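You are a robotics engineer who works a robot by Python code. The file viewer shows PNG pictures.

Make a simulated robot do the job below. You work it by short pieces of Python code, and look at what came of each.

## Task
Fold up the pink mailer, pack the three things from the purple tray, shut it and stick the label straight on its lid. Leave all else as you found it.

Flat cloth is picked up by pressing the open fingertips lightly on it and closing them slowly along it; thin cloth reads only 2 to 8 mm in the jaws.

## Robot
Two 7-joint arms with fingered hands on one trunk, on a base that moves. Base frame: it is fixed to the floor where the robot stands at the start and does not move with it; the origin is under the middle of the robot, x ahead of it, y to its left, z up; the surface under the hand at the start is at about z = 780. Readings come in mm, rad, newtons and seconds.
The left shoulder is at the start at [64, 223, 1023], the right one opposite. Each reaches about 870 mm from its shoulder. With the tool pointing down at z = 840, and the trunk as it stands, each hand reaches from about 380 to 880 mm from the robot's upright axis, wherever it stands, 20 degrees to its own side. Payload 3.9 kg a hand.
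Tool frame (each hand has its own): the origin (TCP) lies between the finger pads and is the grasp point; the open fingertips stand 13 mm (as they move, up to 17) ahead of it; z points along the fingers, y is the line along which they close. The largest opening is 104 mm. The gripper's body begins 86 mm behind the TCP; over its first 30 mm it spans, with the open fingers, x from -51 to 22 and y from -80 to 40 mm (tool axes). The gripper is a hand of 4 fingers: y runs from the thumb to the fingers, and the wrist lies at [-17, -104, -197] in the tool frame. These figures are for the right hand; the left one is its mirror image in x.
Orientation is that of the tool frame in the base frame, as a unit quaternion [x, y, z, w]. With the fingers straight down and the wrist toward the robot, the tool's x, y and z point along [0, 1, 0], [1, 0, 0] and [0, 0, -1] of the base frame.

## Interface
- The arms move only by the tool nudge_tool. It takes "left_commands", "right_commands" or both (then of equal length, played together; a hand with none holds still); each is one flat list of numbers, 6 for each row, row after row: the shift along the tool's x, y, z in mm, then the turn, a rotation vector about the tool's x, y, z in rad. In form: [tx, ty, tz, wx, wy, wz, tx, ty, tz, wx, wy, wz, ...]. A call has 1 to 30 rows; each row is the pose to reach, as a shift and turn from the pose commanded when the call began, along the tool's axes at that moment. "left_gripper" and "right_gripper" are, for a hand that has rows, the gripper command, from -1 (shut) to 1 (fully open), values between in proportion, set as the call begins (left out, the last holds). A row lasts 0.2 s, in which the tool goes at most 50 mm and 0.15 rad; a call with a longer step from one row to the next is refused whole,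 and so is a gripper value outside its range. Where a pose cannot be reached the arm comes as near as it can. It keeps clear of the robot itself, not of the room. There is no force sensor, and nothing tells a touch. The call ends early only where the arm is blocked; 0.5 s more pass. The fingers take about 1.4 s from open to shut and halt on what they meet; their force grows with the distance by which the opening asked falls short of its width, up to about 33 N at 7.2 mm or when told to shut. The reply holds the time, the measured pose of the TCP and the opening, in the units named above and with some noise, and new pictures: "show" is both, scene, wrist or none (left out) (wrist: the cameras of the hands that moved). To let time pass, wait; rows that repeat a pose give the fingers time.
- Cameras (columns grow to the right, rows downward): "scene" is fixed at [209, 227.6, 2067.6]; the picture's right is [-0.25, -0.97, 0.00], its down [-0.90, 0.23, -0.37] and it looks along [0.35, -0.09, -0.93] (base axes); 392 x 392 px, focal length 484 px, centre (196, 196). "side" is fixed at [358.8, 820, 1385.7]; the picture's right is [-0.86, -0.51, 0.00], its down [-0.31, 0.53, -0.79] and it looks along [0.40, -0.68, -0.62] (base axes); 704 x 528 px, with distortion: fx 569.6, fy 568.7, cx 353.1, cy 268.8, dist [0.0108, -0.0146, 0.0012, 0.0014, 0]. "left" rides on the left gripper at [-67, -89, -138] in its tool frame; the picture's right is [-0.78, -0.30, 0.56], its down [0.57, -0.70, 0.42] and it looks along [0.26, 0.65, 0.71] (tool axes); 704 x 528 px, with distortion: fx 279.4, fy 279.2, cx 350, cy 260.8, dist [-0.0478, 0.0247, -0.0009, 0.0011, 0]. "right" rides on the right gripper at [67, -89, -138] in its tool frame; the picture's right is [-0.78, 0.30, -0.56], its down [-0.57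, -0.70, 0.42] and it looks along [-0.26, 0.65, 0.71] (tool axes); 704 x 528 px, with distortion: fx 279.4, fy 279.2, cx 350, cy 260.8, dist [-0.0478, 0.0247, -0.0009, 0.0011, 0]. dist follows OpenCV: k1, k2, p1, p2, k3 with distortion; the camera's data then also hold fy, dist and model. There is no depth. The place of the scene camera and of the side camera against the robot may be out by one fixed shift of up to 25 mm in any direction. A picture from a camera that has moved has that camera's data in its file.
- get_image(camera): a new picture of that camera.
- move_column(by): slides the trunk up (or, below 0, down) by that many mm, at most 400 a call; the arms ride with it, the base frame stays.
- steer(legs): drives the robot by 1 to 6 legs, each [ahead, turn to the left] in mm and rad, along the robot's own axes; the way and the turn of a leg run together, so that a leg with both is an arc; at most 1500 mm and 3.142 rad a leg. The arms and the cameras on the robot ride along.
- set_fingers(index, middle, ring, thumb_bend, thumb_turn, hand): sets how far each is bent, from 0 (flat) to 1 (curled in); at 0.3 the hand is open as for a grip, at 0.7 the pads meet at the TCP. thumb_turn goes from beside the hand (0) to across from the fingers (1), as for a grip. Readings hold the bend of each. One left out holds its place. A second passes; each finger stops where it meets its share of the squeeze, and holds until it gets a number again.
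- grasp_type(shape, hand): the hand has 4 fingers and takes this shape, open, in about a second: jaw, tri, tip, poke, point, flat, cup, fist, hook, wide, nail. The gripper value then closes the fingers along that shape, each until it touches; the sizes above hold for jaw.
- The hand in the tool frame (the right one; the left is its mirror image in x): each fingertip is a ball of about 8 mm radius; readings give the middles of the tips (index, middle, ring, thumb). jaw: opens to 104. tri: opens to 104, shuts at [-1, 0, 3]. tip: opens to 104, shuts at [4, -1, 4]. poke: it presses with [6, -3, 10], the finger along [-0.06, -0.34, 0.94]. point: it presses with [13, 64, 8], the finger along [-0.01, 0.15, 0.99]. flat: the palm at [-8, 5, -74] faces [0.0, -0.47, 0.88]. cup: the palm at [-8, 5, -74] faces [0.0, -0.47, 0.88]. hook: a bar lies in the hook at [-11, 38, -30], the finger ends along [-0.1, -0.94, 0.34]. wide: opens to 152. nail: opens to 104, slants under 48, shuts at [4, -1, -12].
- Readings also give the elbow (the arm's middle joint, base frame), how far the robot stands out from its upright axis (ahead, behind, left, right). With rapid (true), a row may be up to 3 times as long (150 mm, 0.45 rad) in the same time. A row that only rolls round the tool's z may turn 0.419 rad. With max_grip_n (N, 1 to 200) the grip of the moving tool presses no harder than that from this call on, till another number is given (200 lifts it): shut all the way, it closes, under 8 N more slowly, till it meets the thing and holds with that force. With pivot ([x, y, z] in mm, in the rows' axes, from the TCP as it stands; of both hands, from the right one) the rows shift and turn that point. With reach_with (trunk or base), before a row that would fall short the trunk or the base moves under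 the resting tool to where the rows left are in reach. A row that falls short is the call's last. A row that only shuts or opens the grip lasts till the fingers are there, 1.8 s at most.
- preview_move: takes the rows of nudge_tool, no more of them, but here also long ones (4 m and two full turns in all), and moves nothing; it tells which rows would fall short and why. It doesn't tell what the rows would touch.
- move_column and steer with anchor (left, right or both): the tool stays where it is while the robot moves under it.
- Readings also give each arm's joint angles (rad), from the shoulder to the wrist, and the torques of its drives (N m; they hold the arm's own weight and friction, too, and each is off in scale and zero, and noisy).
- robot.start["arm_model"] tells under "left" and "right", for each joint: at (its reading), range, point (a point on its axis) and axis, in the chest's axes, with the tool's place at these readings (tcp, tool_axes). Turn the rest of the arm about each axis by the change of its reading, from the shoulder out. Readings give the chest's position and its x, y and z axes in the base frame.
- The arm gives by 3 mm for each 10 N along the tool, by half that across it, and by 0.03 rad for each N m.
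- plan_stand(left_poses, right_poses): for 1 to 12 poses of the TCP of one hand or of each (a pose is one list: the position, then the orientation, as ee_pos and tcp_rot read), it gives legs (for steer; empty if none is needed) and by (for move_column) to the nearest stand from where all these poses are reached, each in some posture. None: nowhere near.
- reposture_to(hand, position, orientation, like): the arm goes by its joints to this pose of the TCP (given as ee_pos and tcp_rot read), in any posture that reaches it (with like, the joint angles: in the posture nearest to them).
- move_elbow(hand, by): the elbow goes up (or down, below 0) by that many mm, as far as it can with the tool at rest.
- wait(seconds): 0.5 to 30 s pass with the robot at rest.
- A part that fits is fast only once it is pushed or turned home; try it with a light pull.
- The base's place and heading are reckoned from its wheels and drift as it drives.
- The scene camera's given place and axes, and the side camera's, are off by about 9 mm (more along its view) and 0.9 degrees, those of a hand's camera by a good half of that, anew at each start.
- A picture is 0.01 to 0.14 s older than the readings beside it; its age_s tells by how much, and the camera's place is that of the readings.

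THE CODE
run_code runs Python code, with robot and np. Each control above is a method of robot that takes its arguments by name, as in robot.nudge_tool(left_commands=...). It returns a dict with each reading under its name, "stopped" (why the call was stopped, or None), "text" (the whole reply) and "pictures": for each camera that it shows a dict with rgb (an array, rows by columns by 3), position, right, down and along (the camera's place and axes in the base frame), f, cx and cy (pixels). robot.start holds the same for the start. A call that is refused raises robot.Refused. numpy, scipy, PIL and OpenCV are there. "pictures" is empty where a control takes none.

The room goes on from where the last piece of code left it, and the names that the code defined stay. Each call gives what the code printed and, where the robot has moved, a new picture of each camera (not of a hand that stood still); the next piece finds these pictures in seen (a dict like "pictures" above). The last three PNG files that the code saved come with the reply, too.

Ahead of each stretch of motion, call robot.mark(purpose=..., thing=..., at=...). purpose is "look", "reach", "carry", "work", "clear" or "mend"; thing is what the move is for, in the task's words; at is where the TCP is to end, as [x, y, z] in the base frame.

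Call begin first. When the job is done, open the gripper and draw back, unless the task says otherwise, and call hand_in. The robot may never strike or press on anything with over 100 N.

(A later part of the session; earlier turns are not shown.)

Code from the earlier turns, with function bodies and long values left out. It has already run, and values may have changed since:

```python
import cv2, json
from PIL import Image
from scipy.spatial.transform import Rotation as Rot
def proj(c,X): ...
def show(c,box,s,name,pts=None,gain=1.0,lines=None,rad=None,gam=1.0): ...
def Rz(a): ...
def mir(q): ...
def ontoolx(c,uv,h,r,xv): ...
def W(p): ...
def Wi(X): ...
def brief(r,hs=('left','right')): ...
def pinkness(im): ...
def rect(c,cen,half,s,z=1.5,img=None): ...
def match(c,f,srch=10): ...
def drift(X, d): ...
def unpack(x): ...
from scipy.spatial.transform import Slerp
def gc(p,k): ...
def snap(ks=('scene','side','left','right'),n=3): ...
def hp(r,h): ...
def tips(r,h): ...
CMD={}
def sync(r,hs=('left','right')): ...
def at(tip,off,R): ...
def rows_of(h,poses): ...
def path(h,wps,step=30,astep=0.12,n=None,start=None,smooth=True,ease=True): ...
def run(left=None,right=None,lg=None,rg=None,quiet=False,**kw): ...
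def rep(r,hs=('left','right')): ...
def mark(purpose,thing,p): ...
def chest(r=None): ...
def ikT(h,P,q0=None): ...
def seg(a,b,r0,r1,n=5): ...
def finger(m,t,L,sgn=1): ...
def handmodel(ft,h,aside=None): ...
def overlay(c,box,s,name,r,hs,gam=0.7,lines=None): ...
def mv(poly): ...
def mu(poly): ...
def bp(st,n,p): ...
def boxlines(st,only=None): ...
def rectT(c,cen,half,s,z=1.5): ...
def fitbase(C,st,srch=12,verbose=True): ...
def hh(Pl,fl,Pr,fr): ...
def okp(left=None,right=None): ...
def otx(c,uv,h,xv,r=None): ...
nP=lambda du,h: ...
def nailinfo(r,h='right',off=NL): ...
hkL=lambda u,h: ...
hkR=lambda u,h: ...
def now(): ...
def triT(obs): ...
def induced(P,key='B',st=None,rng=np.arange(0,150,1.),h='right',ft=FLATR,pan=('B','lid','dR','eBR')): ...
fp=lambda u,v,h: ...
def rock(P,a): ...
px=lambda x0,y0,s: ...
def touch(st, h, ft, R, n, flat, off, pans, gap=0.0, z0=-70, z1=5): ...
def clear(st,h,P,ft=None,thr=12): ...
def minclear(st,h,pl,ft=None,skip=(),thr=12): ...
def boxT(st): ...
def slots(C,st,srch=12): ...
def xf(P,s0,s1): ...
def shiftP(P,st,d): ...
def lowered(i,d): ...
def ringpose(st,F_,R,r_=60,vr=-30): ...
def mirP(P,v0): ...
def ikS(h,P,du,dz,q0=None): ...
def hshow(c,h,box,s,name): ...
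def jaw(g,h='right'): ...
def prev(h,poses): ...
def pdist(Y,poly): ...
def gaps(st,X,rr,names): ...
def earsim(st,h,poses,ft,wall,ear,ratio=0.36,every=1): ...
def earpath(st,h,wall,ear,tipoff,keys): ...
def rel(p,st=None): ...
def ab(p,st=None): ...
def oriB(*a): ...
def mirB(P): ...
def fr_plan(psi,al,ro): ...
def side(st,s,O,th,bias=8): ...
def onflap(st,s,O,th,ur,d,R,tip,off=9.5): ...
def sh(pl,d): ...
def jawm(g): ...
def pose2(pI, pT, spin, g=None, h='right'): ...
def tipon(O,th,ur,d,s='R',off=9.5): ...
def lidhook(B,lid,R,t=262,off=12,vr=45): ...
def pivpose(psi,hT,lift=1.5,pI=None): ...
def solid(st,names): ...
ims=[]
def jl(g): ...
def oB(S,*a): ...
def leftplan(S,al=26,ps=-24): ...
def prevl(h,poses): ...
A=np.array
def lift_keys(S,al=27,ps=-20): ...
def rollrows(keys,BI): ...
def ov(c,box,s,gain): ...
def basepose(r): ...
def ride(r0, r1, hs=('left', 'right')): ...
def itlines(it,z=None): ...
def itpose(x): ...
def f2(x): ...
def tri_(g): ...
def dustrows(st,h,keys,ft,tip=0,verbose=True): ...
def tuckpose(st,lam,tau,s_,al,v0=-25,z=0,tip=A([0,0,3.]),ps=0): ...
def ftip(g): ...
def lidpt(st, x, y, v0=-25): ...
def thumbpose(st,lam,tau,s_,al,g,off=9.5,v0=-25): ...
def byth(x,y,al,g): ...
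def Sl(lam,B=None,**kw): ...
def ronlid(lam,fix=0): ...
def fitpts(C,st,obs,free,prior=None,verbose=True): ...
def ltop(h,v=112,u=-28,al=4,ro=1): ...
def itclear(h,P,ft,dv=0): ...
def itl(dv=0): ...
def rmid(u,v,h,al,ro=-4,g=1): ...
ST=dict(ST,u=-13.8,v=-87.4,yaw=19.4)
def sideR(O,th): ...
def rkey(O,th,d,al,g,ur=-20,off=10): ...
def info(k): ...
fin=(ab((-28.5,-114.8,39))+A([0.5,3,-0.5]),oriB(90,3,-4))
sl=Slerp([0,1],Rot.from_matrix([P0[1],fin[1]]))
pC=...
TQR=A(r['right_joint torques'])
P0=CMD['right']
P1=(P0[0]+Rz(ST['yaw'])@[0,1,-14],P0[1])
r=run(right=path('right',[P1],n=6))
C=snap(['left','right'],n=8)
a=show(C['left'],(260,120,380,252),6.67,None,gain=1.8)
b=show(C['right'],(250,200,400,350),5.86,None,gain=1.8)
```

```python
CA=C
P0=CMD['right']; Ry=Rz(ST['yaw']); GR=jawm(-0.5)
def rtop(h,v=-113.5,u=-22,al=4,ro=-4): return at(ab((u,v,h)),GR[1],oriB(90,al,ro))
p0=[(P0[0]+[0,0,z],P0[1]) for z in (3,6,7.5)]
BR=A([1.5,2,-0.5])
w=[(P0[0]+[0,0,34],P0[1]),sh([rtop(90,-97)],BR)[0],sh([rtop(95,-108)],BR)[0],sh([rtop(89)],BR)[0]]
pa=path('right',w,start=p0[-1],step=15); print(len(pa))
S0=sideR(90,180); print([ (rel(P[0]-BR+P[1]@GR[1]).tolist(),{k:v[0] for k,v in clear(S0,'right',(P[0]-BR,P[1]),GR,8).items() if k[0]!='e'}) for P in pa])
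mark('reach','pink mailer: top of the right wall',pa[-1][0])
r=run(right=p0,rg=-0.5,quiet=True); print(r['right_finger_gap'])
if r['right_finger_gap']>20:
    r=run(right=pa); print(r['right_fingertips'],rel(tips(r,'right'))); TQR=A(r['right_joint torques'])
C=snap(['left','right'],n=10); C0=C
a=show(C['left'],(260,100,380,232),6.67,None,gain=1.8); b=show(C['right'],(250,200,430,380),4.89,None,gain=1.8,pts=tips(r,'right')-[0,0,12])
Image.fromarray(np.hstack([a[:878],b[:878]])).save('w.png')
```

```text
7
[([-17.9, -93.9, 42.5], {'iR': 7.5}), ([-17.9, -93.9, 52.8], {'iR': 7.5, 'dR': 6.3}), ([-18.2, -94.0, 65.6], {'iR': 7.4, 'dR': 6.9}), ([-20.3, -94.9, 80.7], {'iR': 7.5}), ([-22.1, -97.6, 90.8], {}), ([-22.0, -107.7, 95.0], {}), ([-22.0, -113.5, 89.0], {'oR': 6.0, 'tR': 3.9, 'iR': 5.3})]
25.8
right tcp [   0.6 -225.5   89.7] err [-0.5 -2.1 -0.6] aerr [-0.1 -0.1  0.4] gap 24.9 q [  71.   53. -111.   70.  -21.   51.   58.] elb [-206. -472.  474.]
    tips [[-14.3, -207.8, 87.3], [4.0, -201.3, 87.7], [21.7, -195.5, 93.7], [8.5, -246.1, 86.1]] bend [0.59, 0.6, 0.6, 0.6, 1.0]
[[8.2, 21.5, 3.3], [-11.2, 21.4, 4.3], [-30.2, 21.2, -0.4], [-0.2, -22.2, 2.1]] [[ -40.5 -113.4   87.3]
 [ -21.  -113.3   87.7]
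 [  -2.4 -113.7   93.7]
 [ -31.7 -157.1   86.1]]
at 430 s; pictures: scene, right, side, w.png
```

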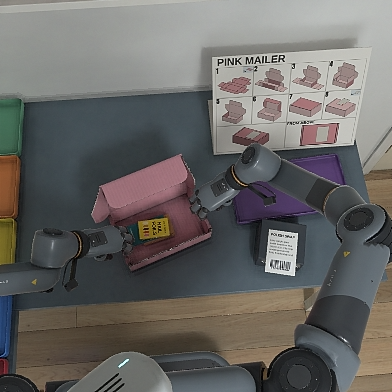

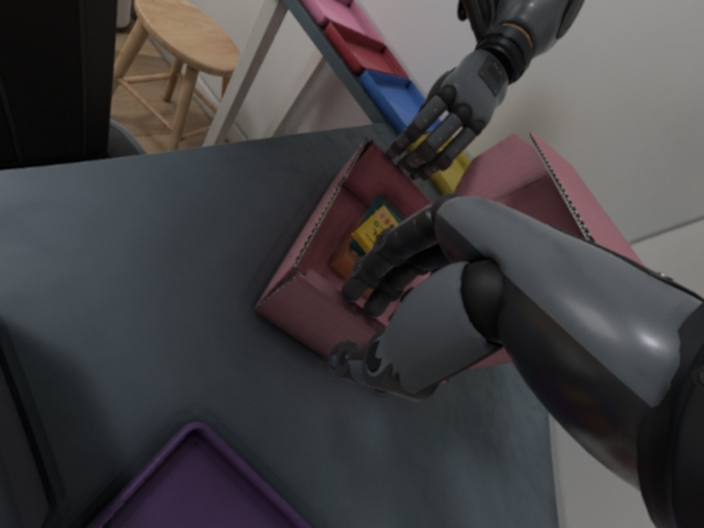

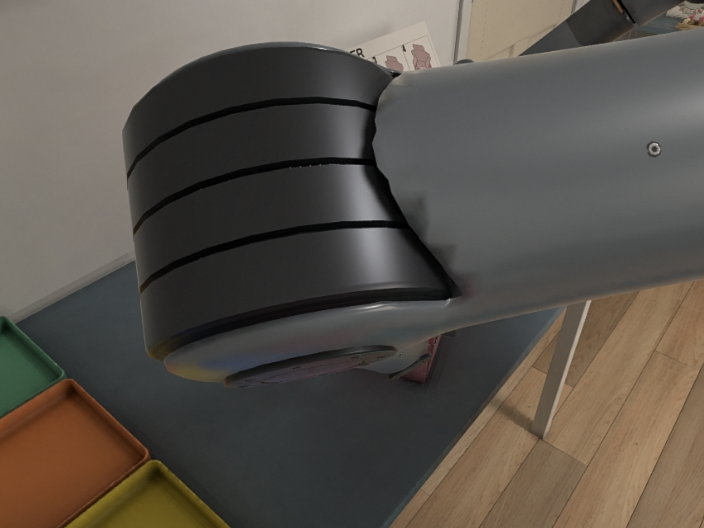

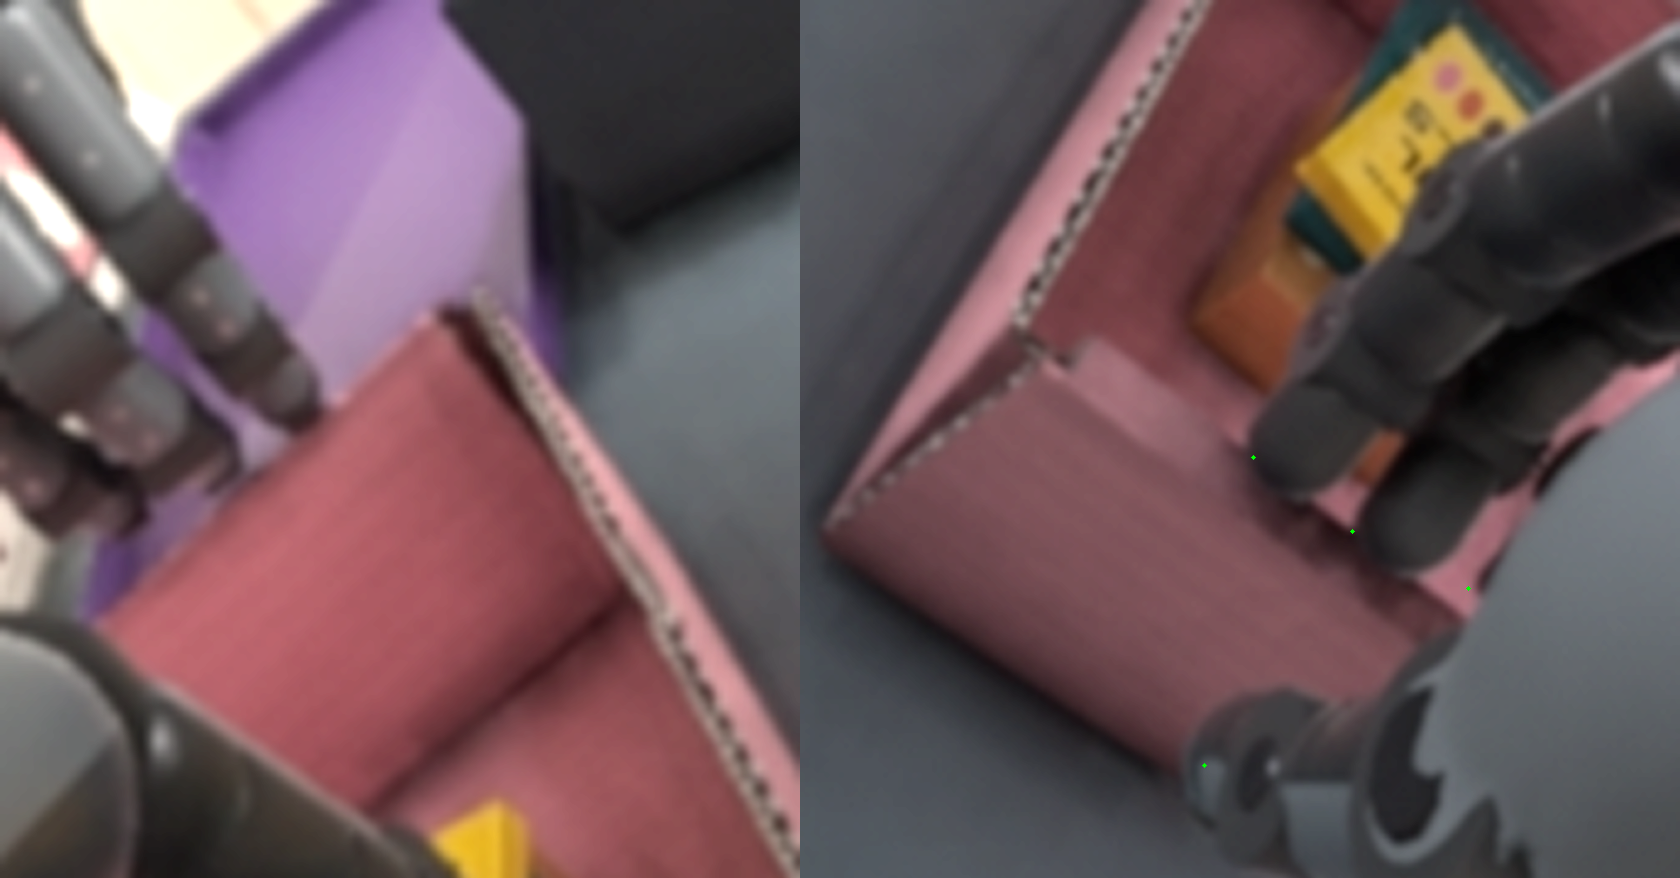

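```python
P0=CMD['right']; P1=(P0[0]+Ry@[0,-1.3,-3],P0[1]); P2=(P0[0]+Ry@[0,-1.3,-14.5],P0[1])
mark('work','pink mailer: press the top of the right wall home',P2[0])
r=run(right=path('right',[P1,P2],n=6)); print(r['right_fingertips'],rel(tips(r,'right')),A(r['right_joint torques'])-TQR)
C=snap(['left','right'],n=10)
a=show(C0['left'],(270,130,360,230),8.8,None,gain=1.8); b=show(C['left'],(270,130,360,230),8.8,None,gain=1.8)
Image.fromarray(np.hstack([a,b])).save('a.png')
a=show(C0['right'],(280,250,370,340),8.8,None,gain=1.9); b=show(C['right'],(280,250,370,340),8.8,None,gain=1.9)
Image.fromarray(np.hstack([a,b])).save('b.png')
```

```text
right tcp [   0.7 -224.6   87.2] err [-0.9  0.  11.4] aerr [ 1.1 -0.   0.4] gap 26.2 q [  70.   52. -110.   68.  -20.   52.   57.] elb [-206. -471.  465.]
    tips [[-14.6, -208.2, 83.7], [5.4, -202.8, 86.6], [21.7, -194.6, 91.7], [8.6, -245.1, 83.2]] bend [0.61, 0.62, 0.6, 0.6, 1.0]
[[9.1, 20.3, 4.6], [-11.7, 18.7, 3.1], [-30.2, 21.2, -0.4], [-0.2, -22.2, 2.1]] [[ -40.9 -113.6   83.7]
 [ -20.2 -115.2   86.6]
 [  -2.1 -113.    91.7]
 [ -31.3 -156.1   83.2]] [-9.  -0.9 -8.8 -1.5 -2.3 -1.2 -0.5]
at 432 s; pictures: scene, right, side, a.png, b.png
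```

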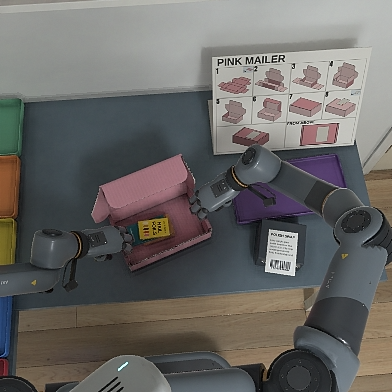

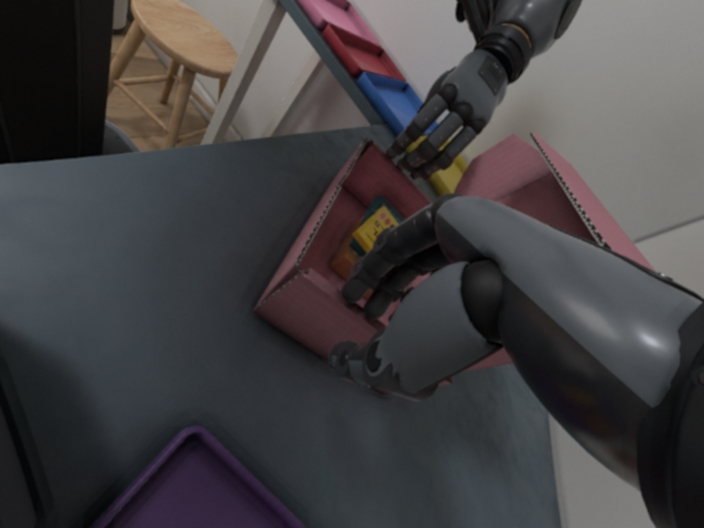

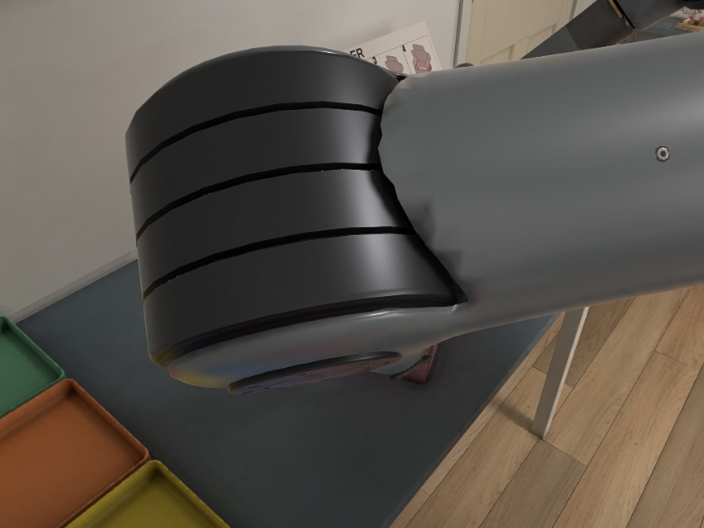

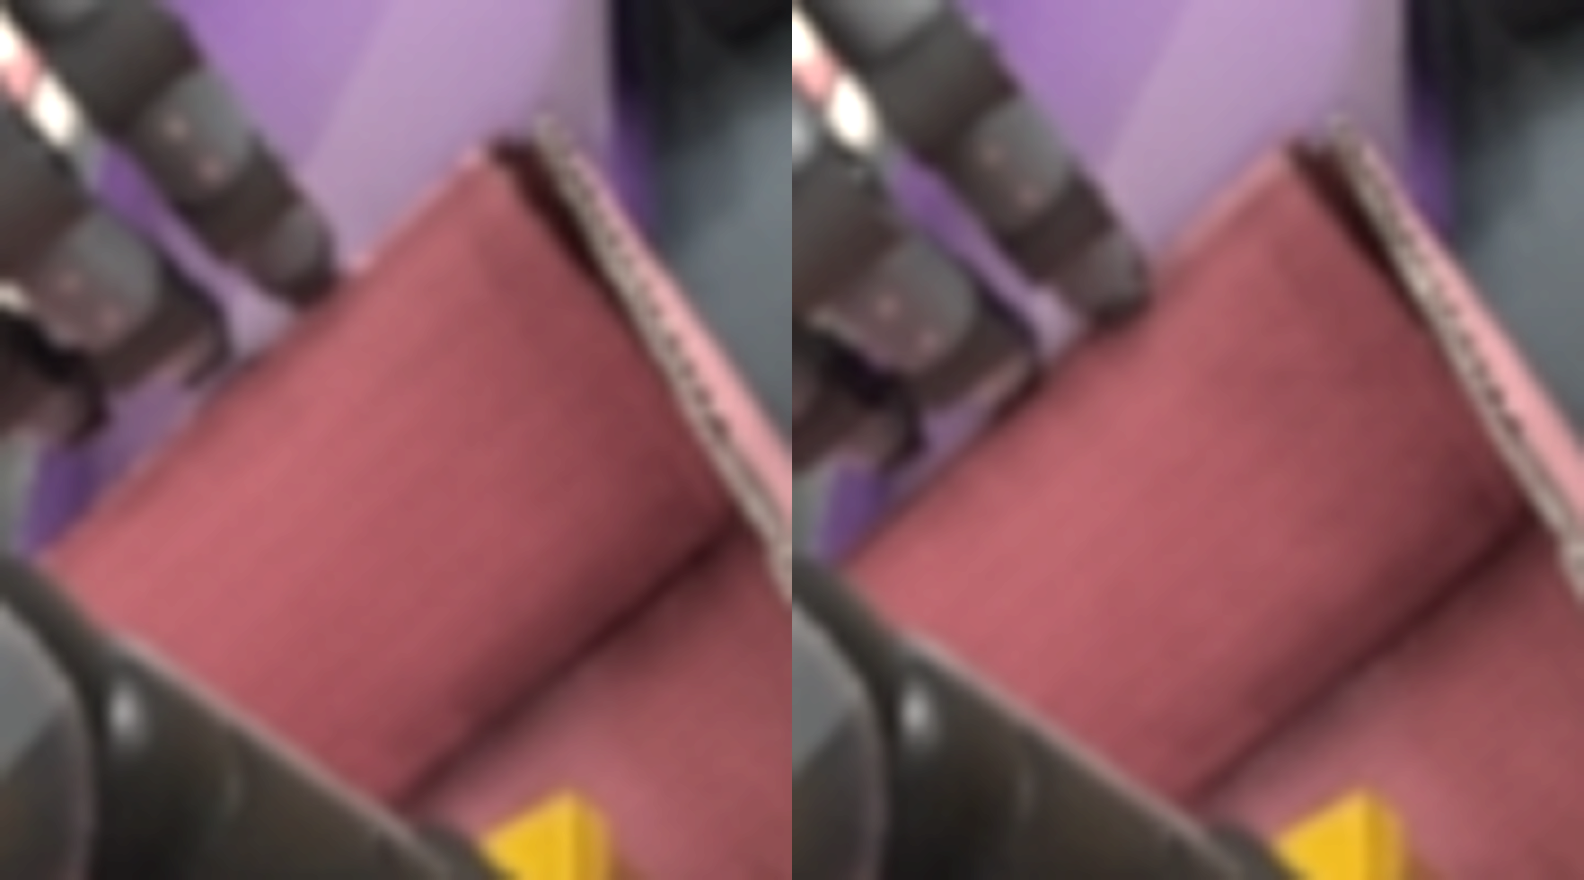

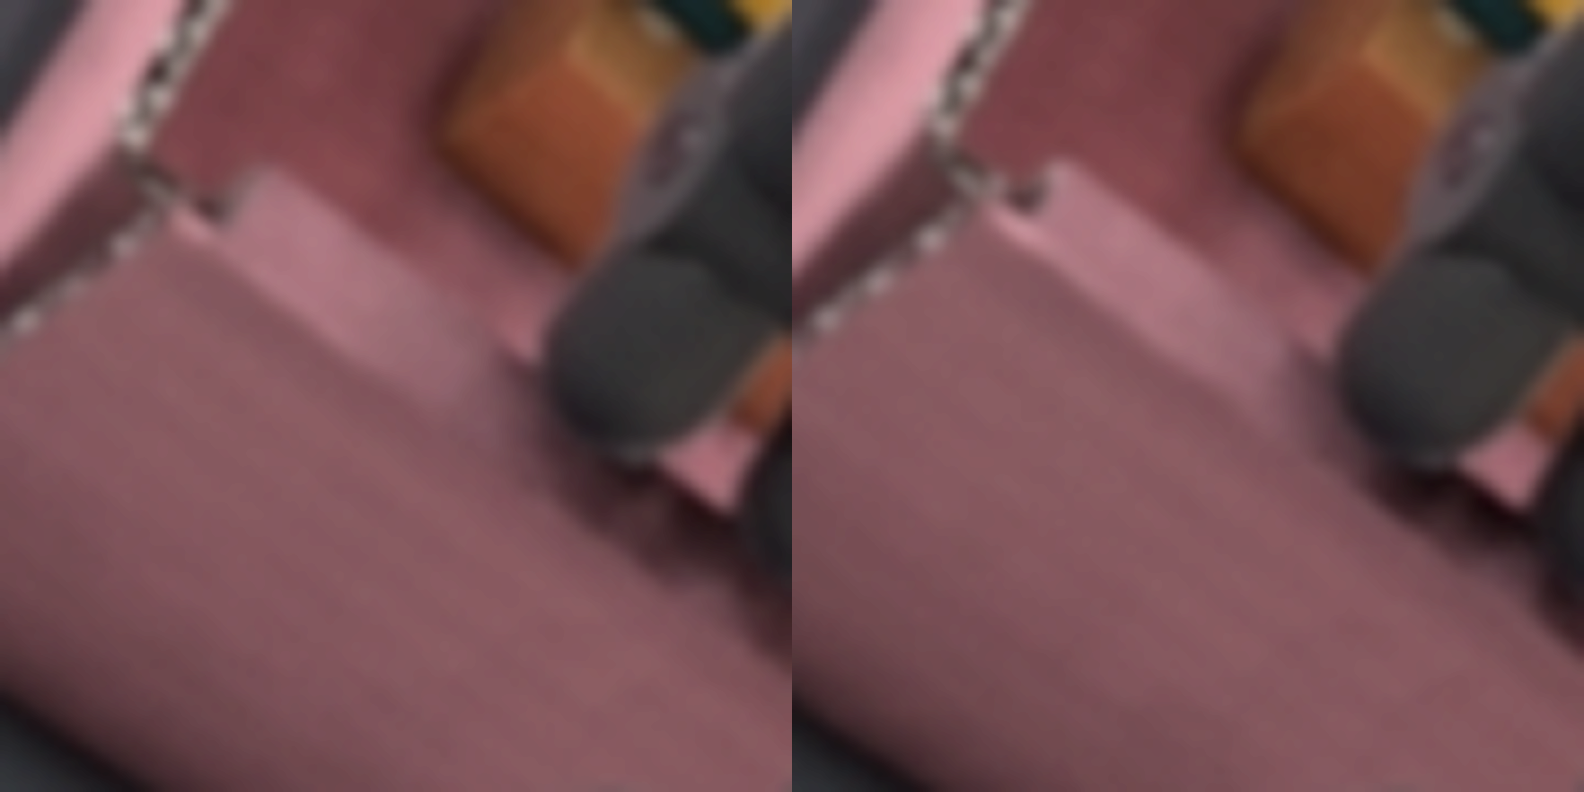

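```python
C=snap(['left','right'],n=16)
a=show(C['right'],(285,250,345,310),13,None,gain=1.9); 
q=proj(C['left'],bp(ST,'oL',(-76,192)))[0]; q2=proj(C['right'],bp(sideR(90,180),'oR',(-76,-192)))[0]; print(q,q2)
x0=int(round(q[0]-(345-q2[0]))); y0=int(round(q[1]-(q2[1]-250)))
b=show(C['left'],(x0,y0,x0+60,y0+60),13,None,gain=1.9)[:,::-1]
Image.fromarray(np.hstack([a,b])).save('a.png')
for T in (70,80,90,100):
    out=[]
    for k,s,sg in (('right','R',-1),('left','L',1)):
        S=dict(ST,**{'o'+s:90,'t'+s:T,'i'+s:180-T})
        pa=proj(C[k],[bp(S,'t'+s,(-66,sg*192,-1.5)),bp(S,'t'+s,(-56,sg*192,-1.5))]); pb=proj(C[k],bp(S,'t'+s,(-61,sg*199,-1.5)))[0]
        d=pa[1]-pa[0]; d/=np.linalg.norm(d); out.append(round(abs(np.cross(d,pb-pa[0]))*13))
    print(T,out)
a=show(C['left'],(290,170,365,230),10,None,gain=2.2); b=show(C['right'],(365,155,440,215),10,None,gain=2.6)
Image.fromarray(np.hstack([a,b])).save('b.png')
```

```text
[396.8 277.9] [299.8 268. ]
70 [130, 126]
80 [119, 116]
90 [104, 103]
100 [86, 87]
at 432 s; pictures: a.png, b.png
```

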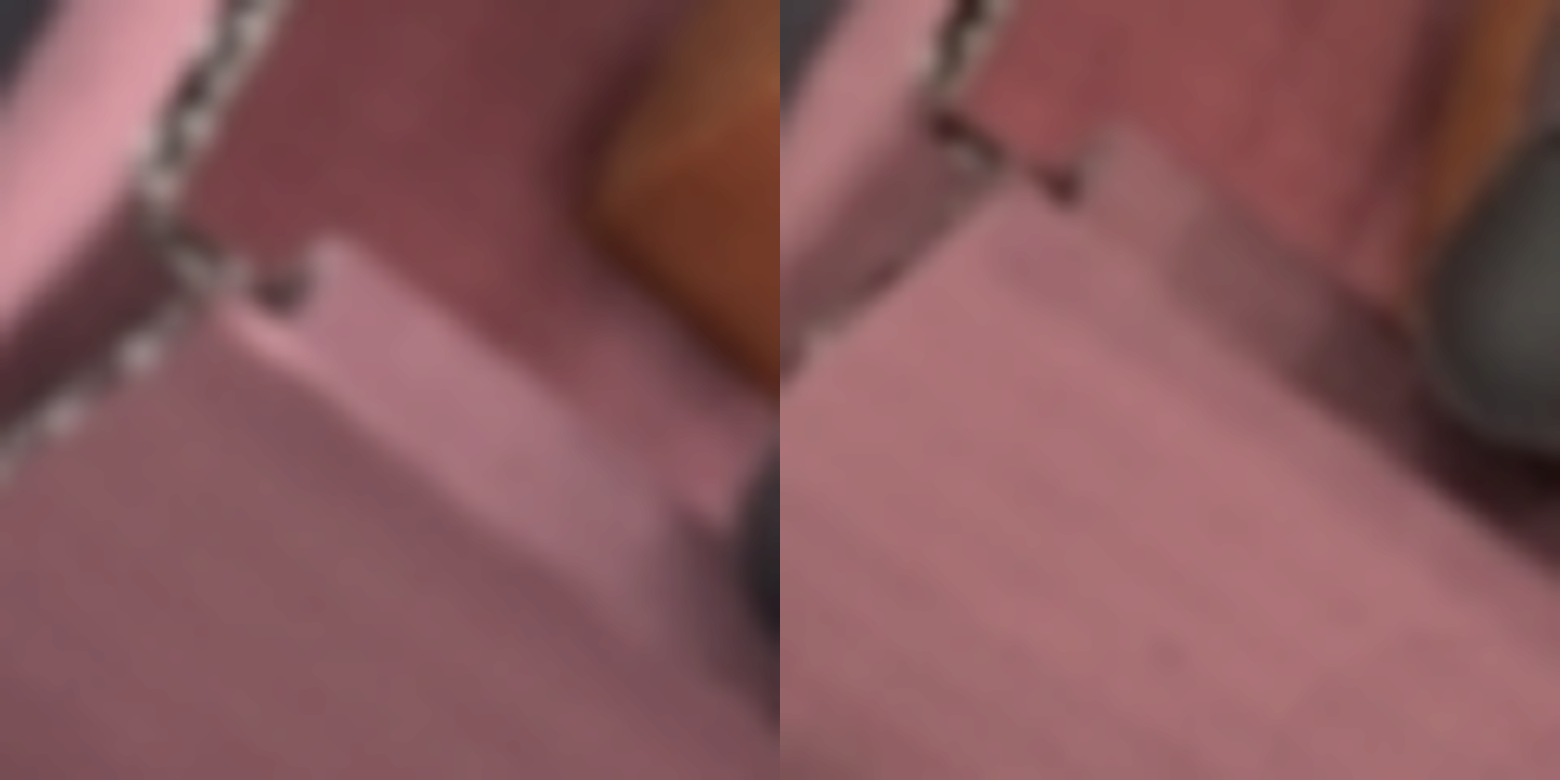

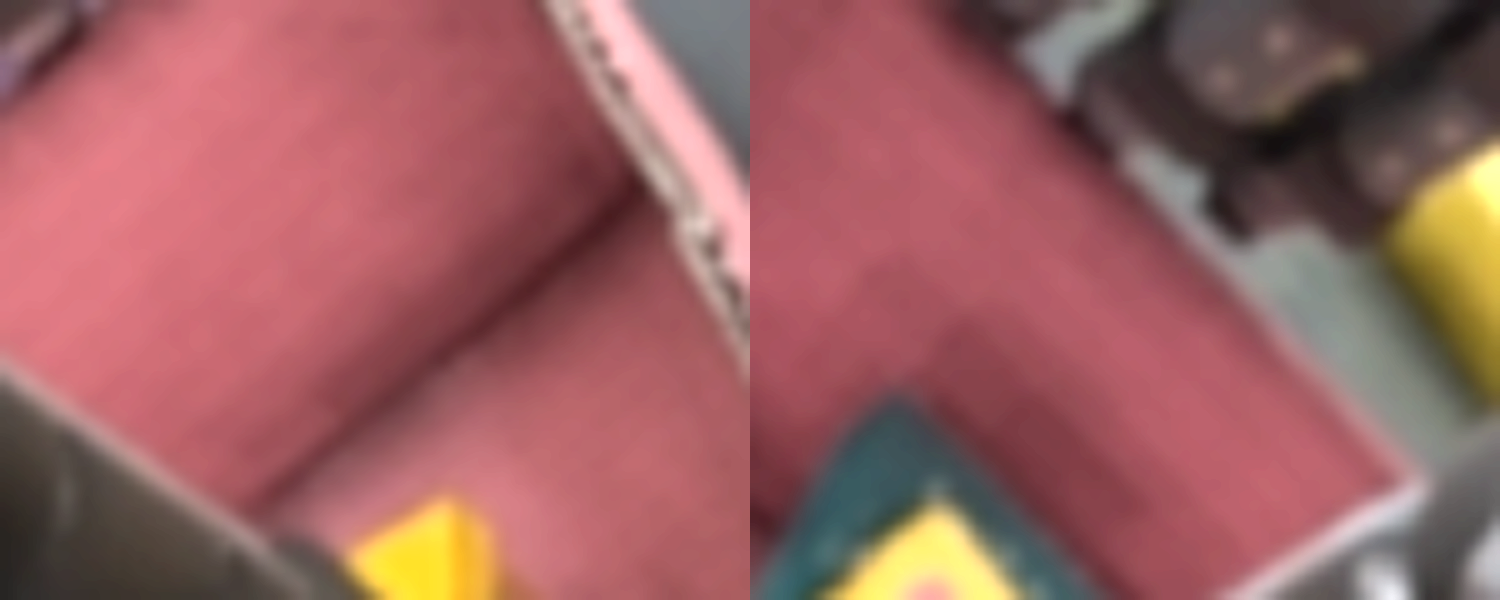

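```python
from scipy.ndimage import map_coordinates
def strip_img(c,s,st=None,u0=-74,u1=-52):
    sg=1 if s=='L' else -1; us=np.arange(u0,u1,0.1); vs=np.arange(103,128,0.1)
    U,V=np.meshgrid(us,vs); X=A([ab((u,sg*v,75.5),st) for u,v in zip(U.ravel(),V.ravel())]); q=proj(c,X)
    im=np.stack([map_coordinates(c['rgb'][...,i].astype(float),[q[:,1],q[:,0]],order=3).reshape(U.shape) for i in range(3)],-1)
    return vs,im
ims=[];import matplotlib
for nm,c,s in (('R before',C0['right'],'R'),('R pressed',C['right'],'R'),('L before',C0['left'],'L'),('L',C['left'],'L')):
    vs,im=strip_img(c,s); ims.append(np.clip(im*2,0,255).astype(np.uint8))
    pr=im[:,70:150].mean(1); g=np.linalg.norm(np.gradient(pr,axis=0),axis=1)
    from scipy.signal import find_peaks
    pk,_=find_peaks(g,height=g.max()*0.25); print(nm,[(round(vs[i],1),round(g[i],2)) for i in pk])
Image.fromarray(cv2.resize(np.hstack(ims),None,fx=1.8,fy=1.8)).save('a.png')
```

```text
Traceback (most recent call last):
  File "code244", line 7, in <module>
    ims=[];import matplotlib
           ^^^^^^^^^^^^^^^^^
ModuleNotFoundError: No module named 'matplotlib'
at 432 s; pictures: none, as the robot has not moved
```

```python
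from scipy.signal import find_peaks
def stripw(lst,name='a.png'):
    ims=[]
    for nm,c,s in lst:
        vs,im=strip_img(c,s); ims.append(np.clip(im*2,0,255).astype(np.uint8))
        pr=im[:,70:150].mean(1); g=np.linalg.norm(np.gradient(pr,axis=0),axis=1)
        pk,_=find_peaks(g,height=g.max()*0.25); print(nm,[(round(float(vs[i]),1),round(float(g[i]),2)) for i in pk])
    Image.fromarray(cv2.resize(np.hstack(ims),None,fx=1.8,fy=1.8)).save(name)
CRB=C0; CRP=C
stripw((('R before',C0['right'],'R'),('R pressed',C['right'],'R'),('L before',C0['left'],'L'),('L',C['left'],'L')))
```

```text
R before [(113.0, 1.84), (123.2, 1.66)]
R pressed [(113.2, 2.14), (122.2, 1.66)]
L before [(107.1, 0.36), (108.4, 0.29), (115.4, 1.1), (120.4, 0.53), (123.1, 0.33)]
L [(106.3, 0.44), (108.4, 0.29), (115.3, 0.89), (119.9, 0.51), (122.9, 0.26)]
at 432 s; pictures: a.png
```

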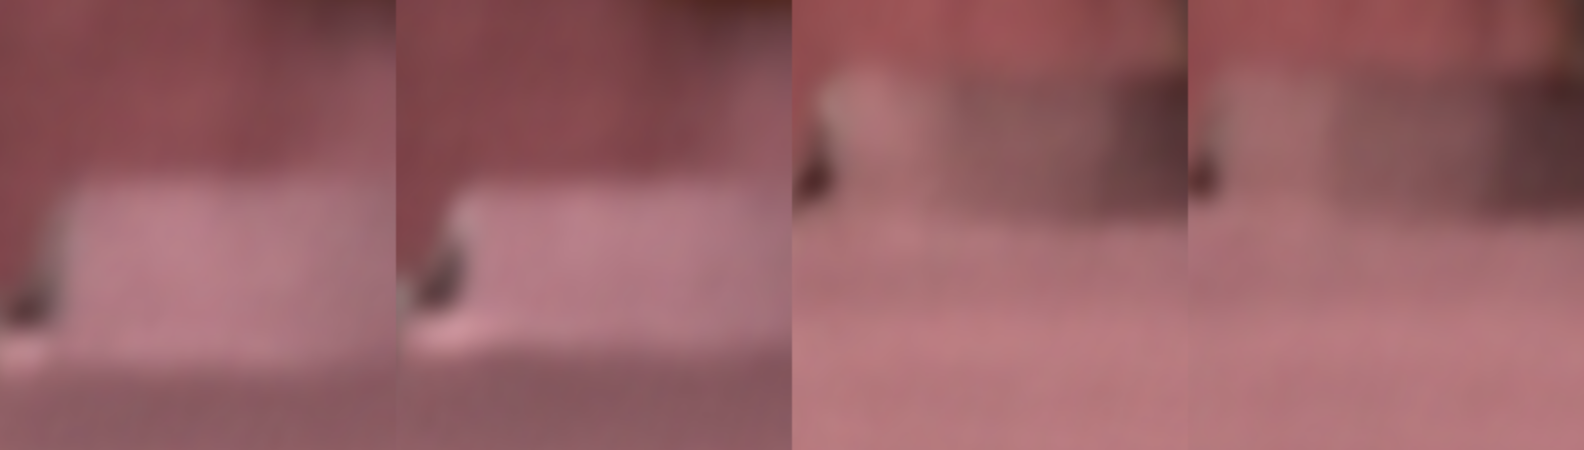

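```python
P0=CMD['right']; P2=(P0[0]+Ry@[0,0.8,-3],P0[1])
r=run(right=path('right',[P2],n=3)); print(r['right_fingertips'],rel(tips(r,'right')),A(r['right_joint torques'])-TQR)
C=snap(['left','right'],n=16); CRP2=C
stripw((('R before',CRB['right'],'R'),('R pressed',CRP['right'],'R'),('R more',C['right'],'R'),('L',C['left'],'L')))
```

```text
right tcp [   0.6 -224.4   86.9] err [-0.7 -0.5 14.1] aerr [ 1.2 -0.1  0.3] gap 26.2 q [  70.   52. -110.   68.  -20.   52.   57.] elb [-204. -471.  465.]
    tips [[-14.9, -207.8, 84.2], [4.4, -201.5, 86.3], [21.8, -194.5, 91.6], [8.5, -244.9, 82.9]] bend [0.6, 0.61, 0.6, 0.6, 1.0]
[[9.3, 20.6, 3.8], [-11.1, 20.1, 3.3], [-30.2, 21.2, -0.4], [-0.2, -22.2, 2.1]] [[ -41.1 -113.2   84.2]
 [ -20.8 -113.7   86.3]
 [  -2.  -112.8   91.6]
 [ -31.3 -155.9   82.9]] [-10.3  -1.5  -9.9  -0.9  -2.6  -1.6  -0.5]
R before [(113.0, 1.84), (123.2, 1.66)]
R pressed [(113.2, 2.14), (122.2, 1.66)]
R more [(112.7, 2.26), (121.6, 1.81)]
L [(106.5, 0.45), (108.5, 0.32), (115.4, 1.09), (120.2, 0.52), (123.3, 0.28)]
at 433 s; pictures: scene, side, a.png
```

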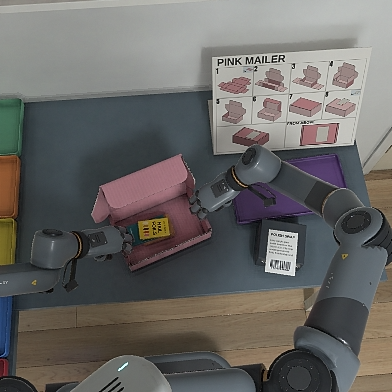

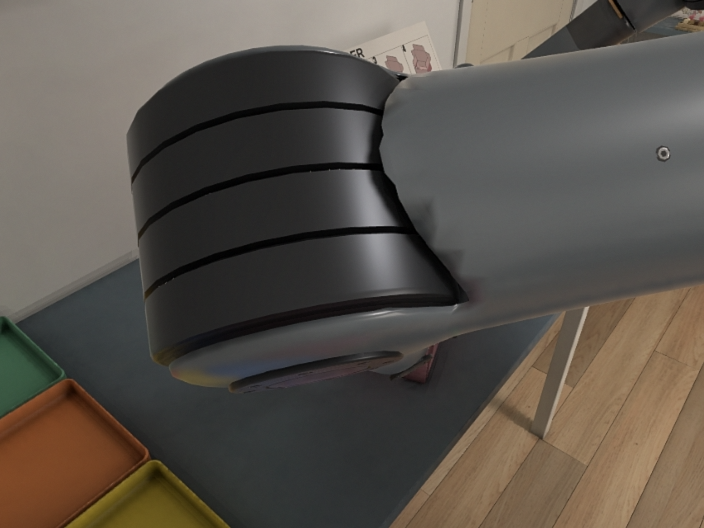

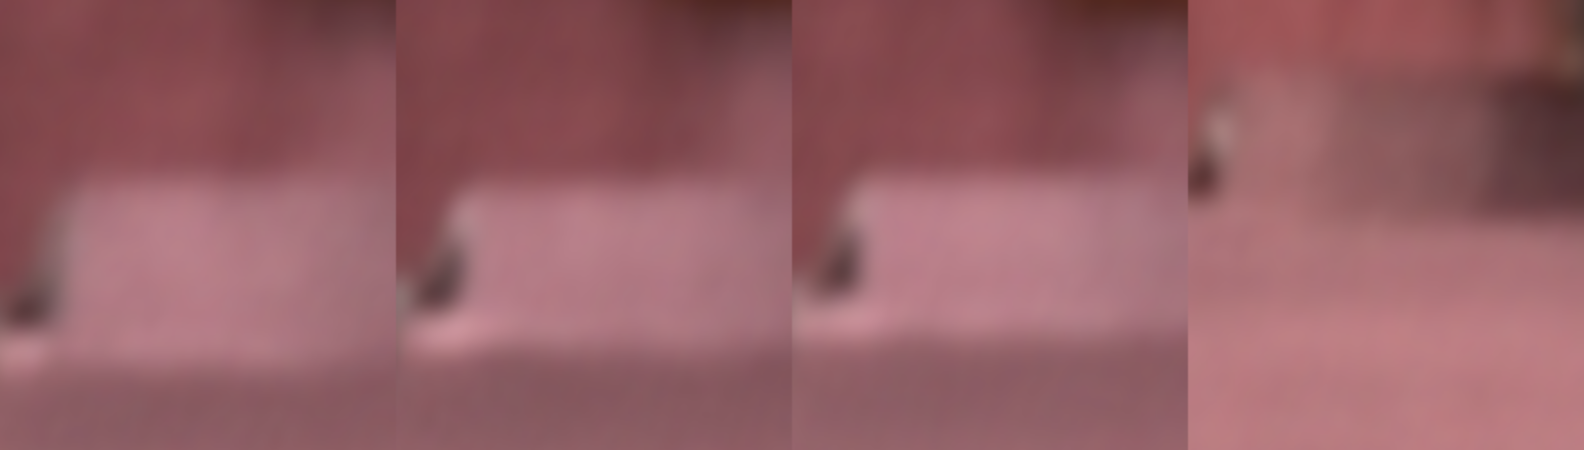

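```python
P0=CMD['right']; P2=(P0[0]+[0,0,19],P0[1])
mark('clear','pink mailer: right wall',P2[0])
r=run(right=path('right',[P2],n=4)); print(rel(tips(r,'right')))
C=snap(n=16); CRR=C
stripw((('R before',CRB['right'],'R'),('R pressed',CRP2['right'],'R'),('R released',C['right'],'R'),('L',C['left'],'L')))
ST=dict(ST,oR=90,tR=90,iR=90)
show(C['left'],(90,100,370,260),4.2,'l.png',gain=1.7); show(C['scene'],(80,135,250,290),6,'c.png',gain=1.3)
```

```text
right tcp [   0.1 -227.2   93. ] err [-1.2 -3.4  1.2] aerr [-0.  -0.4  0.3] gap 26.3 q [  71.   53. -110.   70.  -21.   51.   58.] elb [-208. -479.  474.]
    tips [[-15.5, -210.7, 89.9], [2.4, -202.3, 91.2], [21.2, -197.2, 97.1], [8.0, -247.8, 89.4]] bend [0.6, 0.59, 0.6, 0.6, 1.0]
[[ -42.6 -115.7   89.9]
 [ -22.9 -113.7   91.2]
 [  -3.5 -115.2   97.1]
 [ -32.7 -158.5   89.4]]
R before [(113.0, 1.84), (123.2, 1.66)]
R pressed [(112.7, 2.26), (121.6, 1.81)]
R released [(114.7, 1.97), (123.4, 1.92)]
L [(106.9, 0.43), (109.3, 0.27), (115.4, 0.98), (120.6, 0.45)]
at 435 s; pictures: scene, right, side, a.png, l.png, c.png
```

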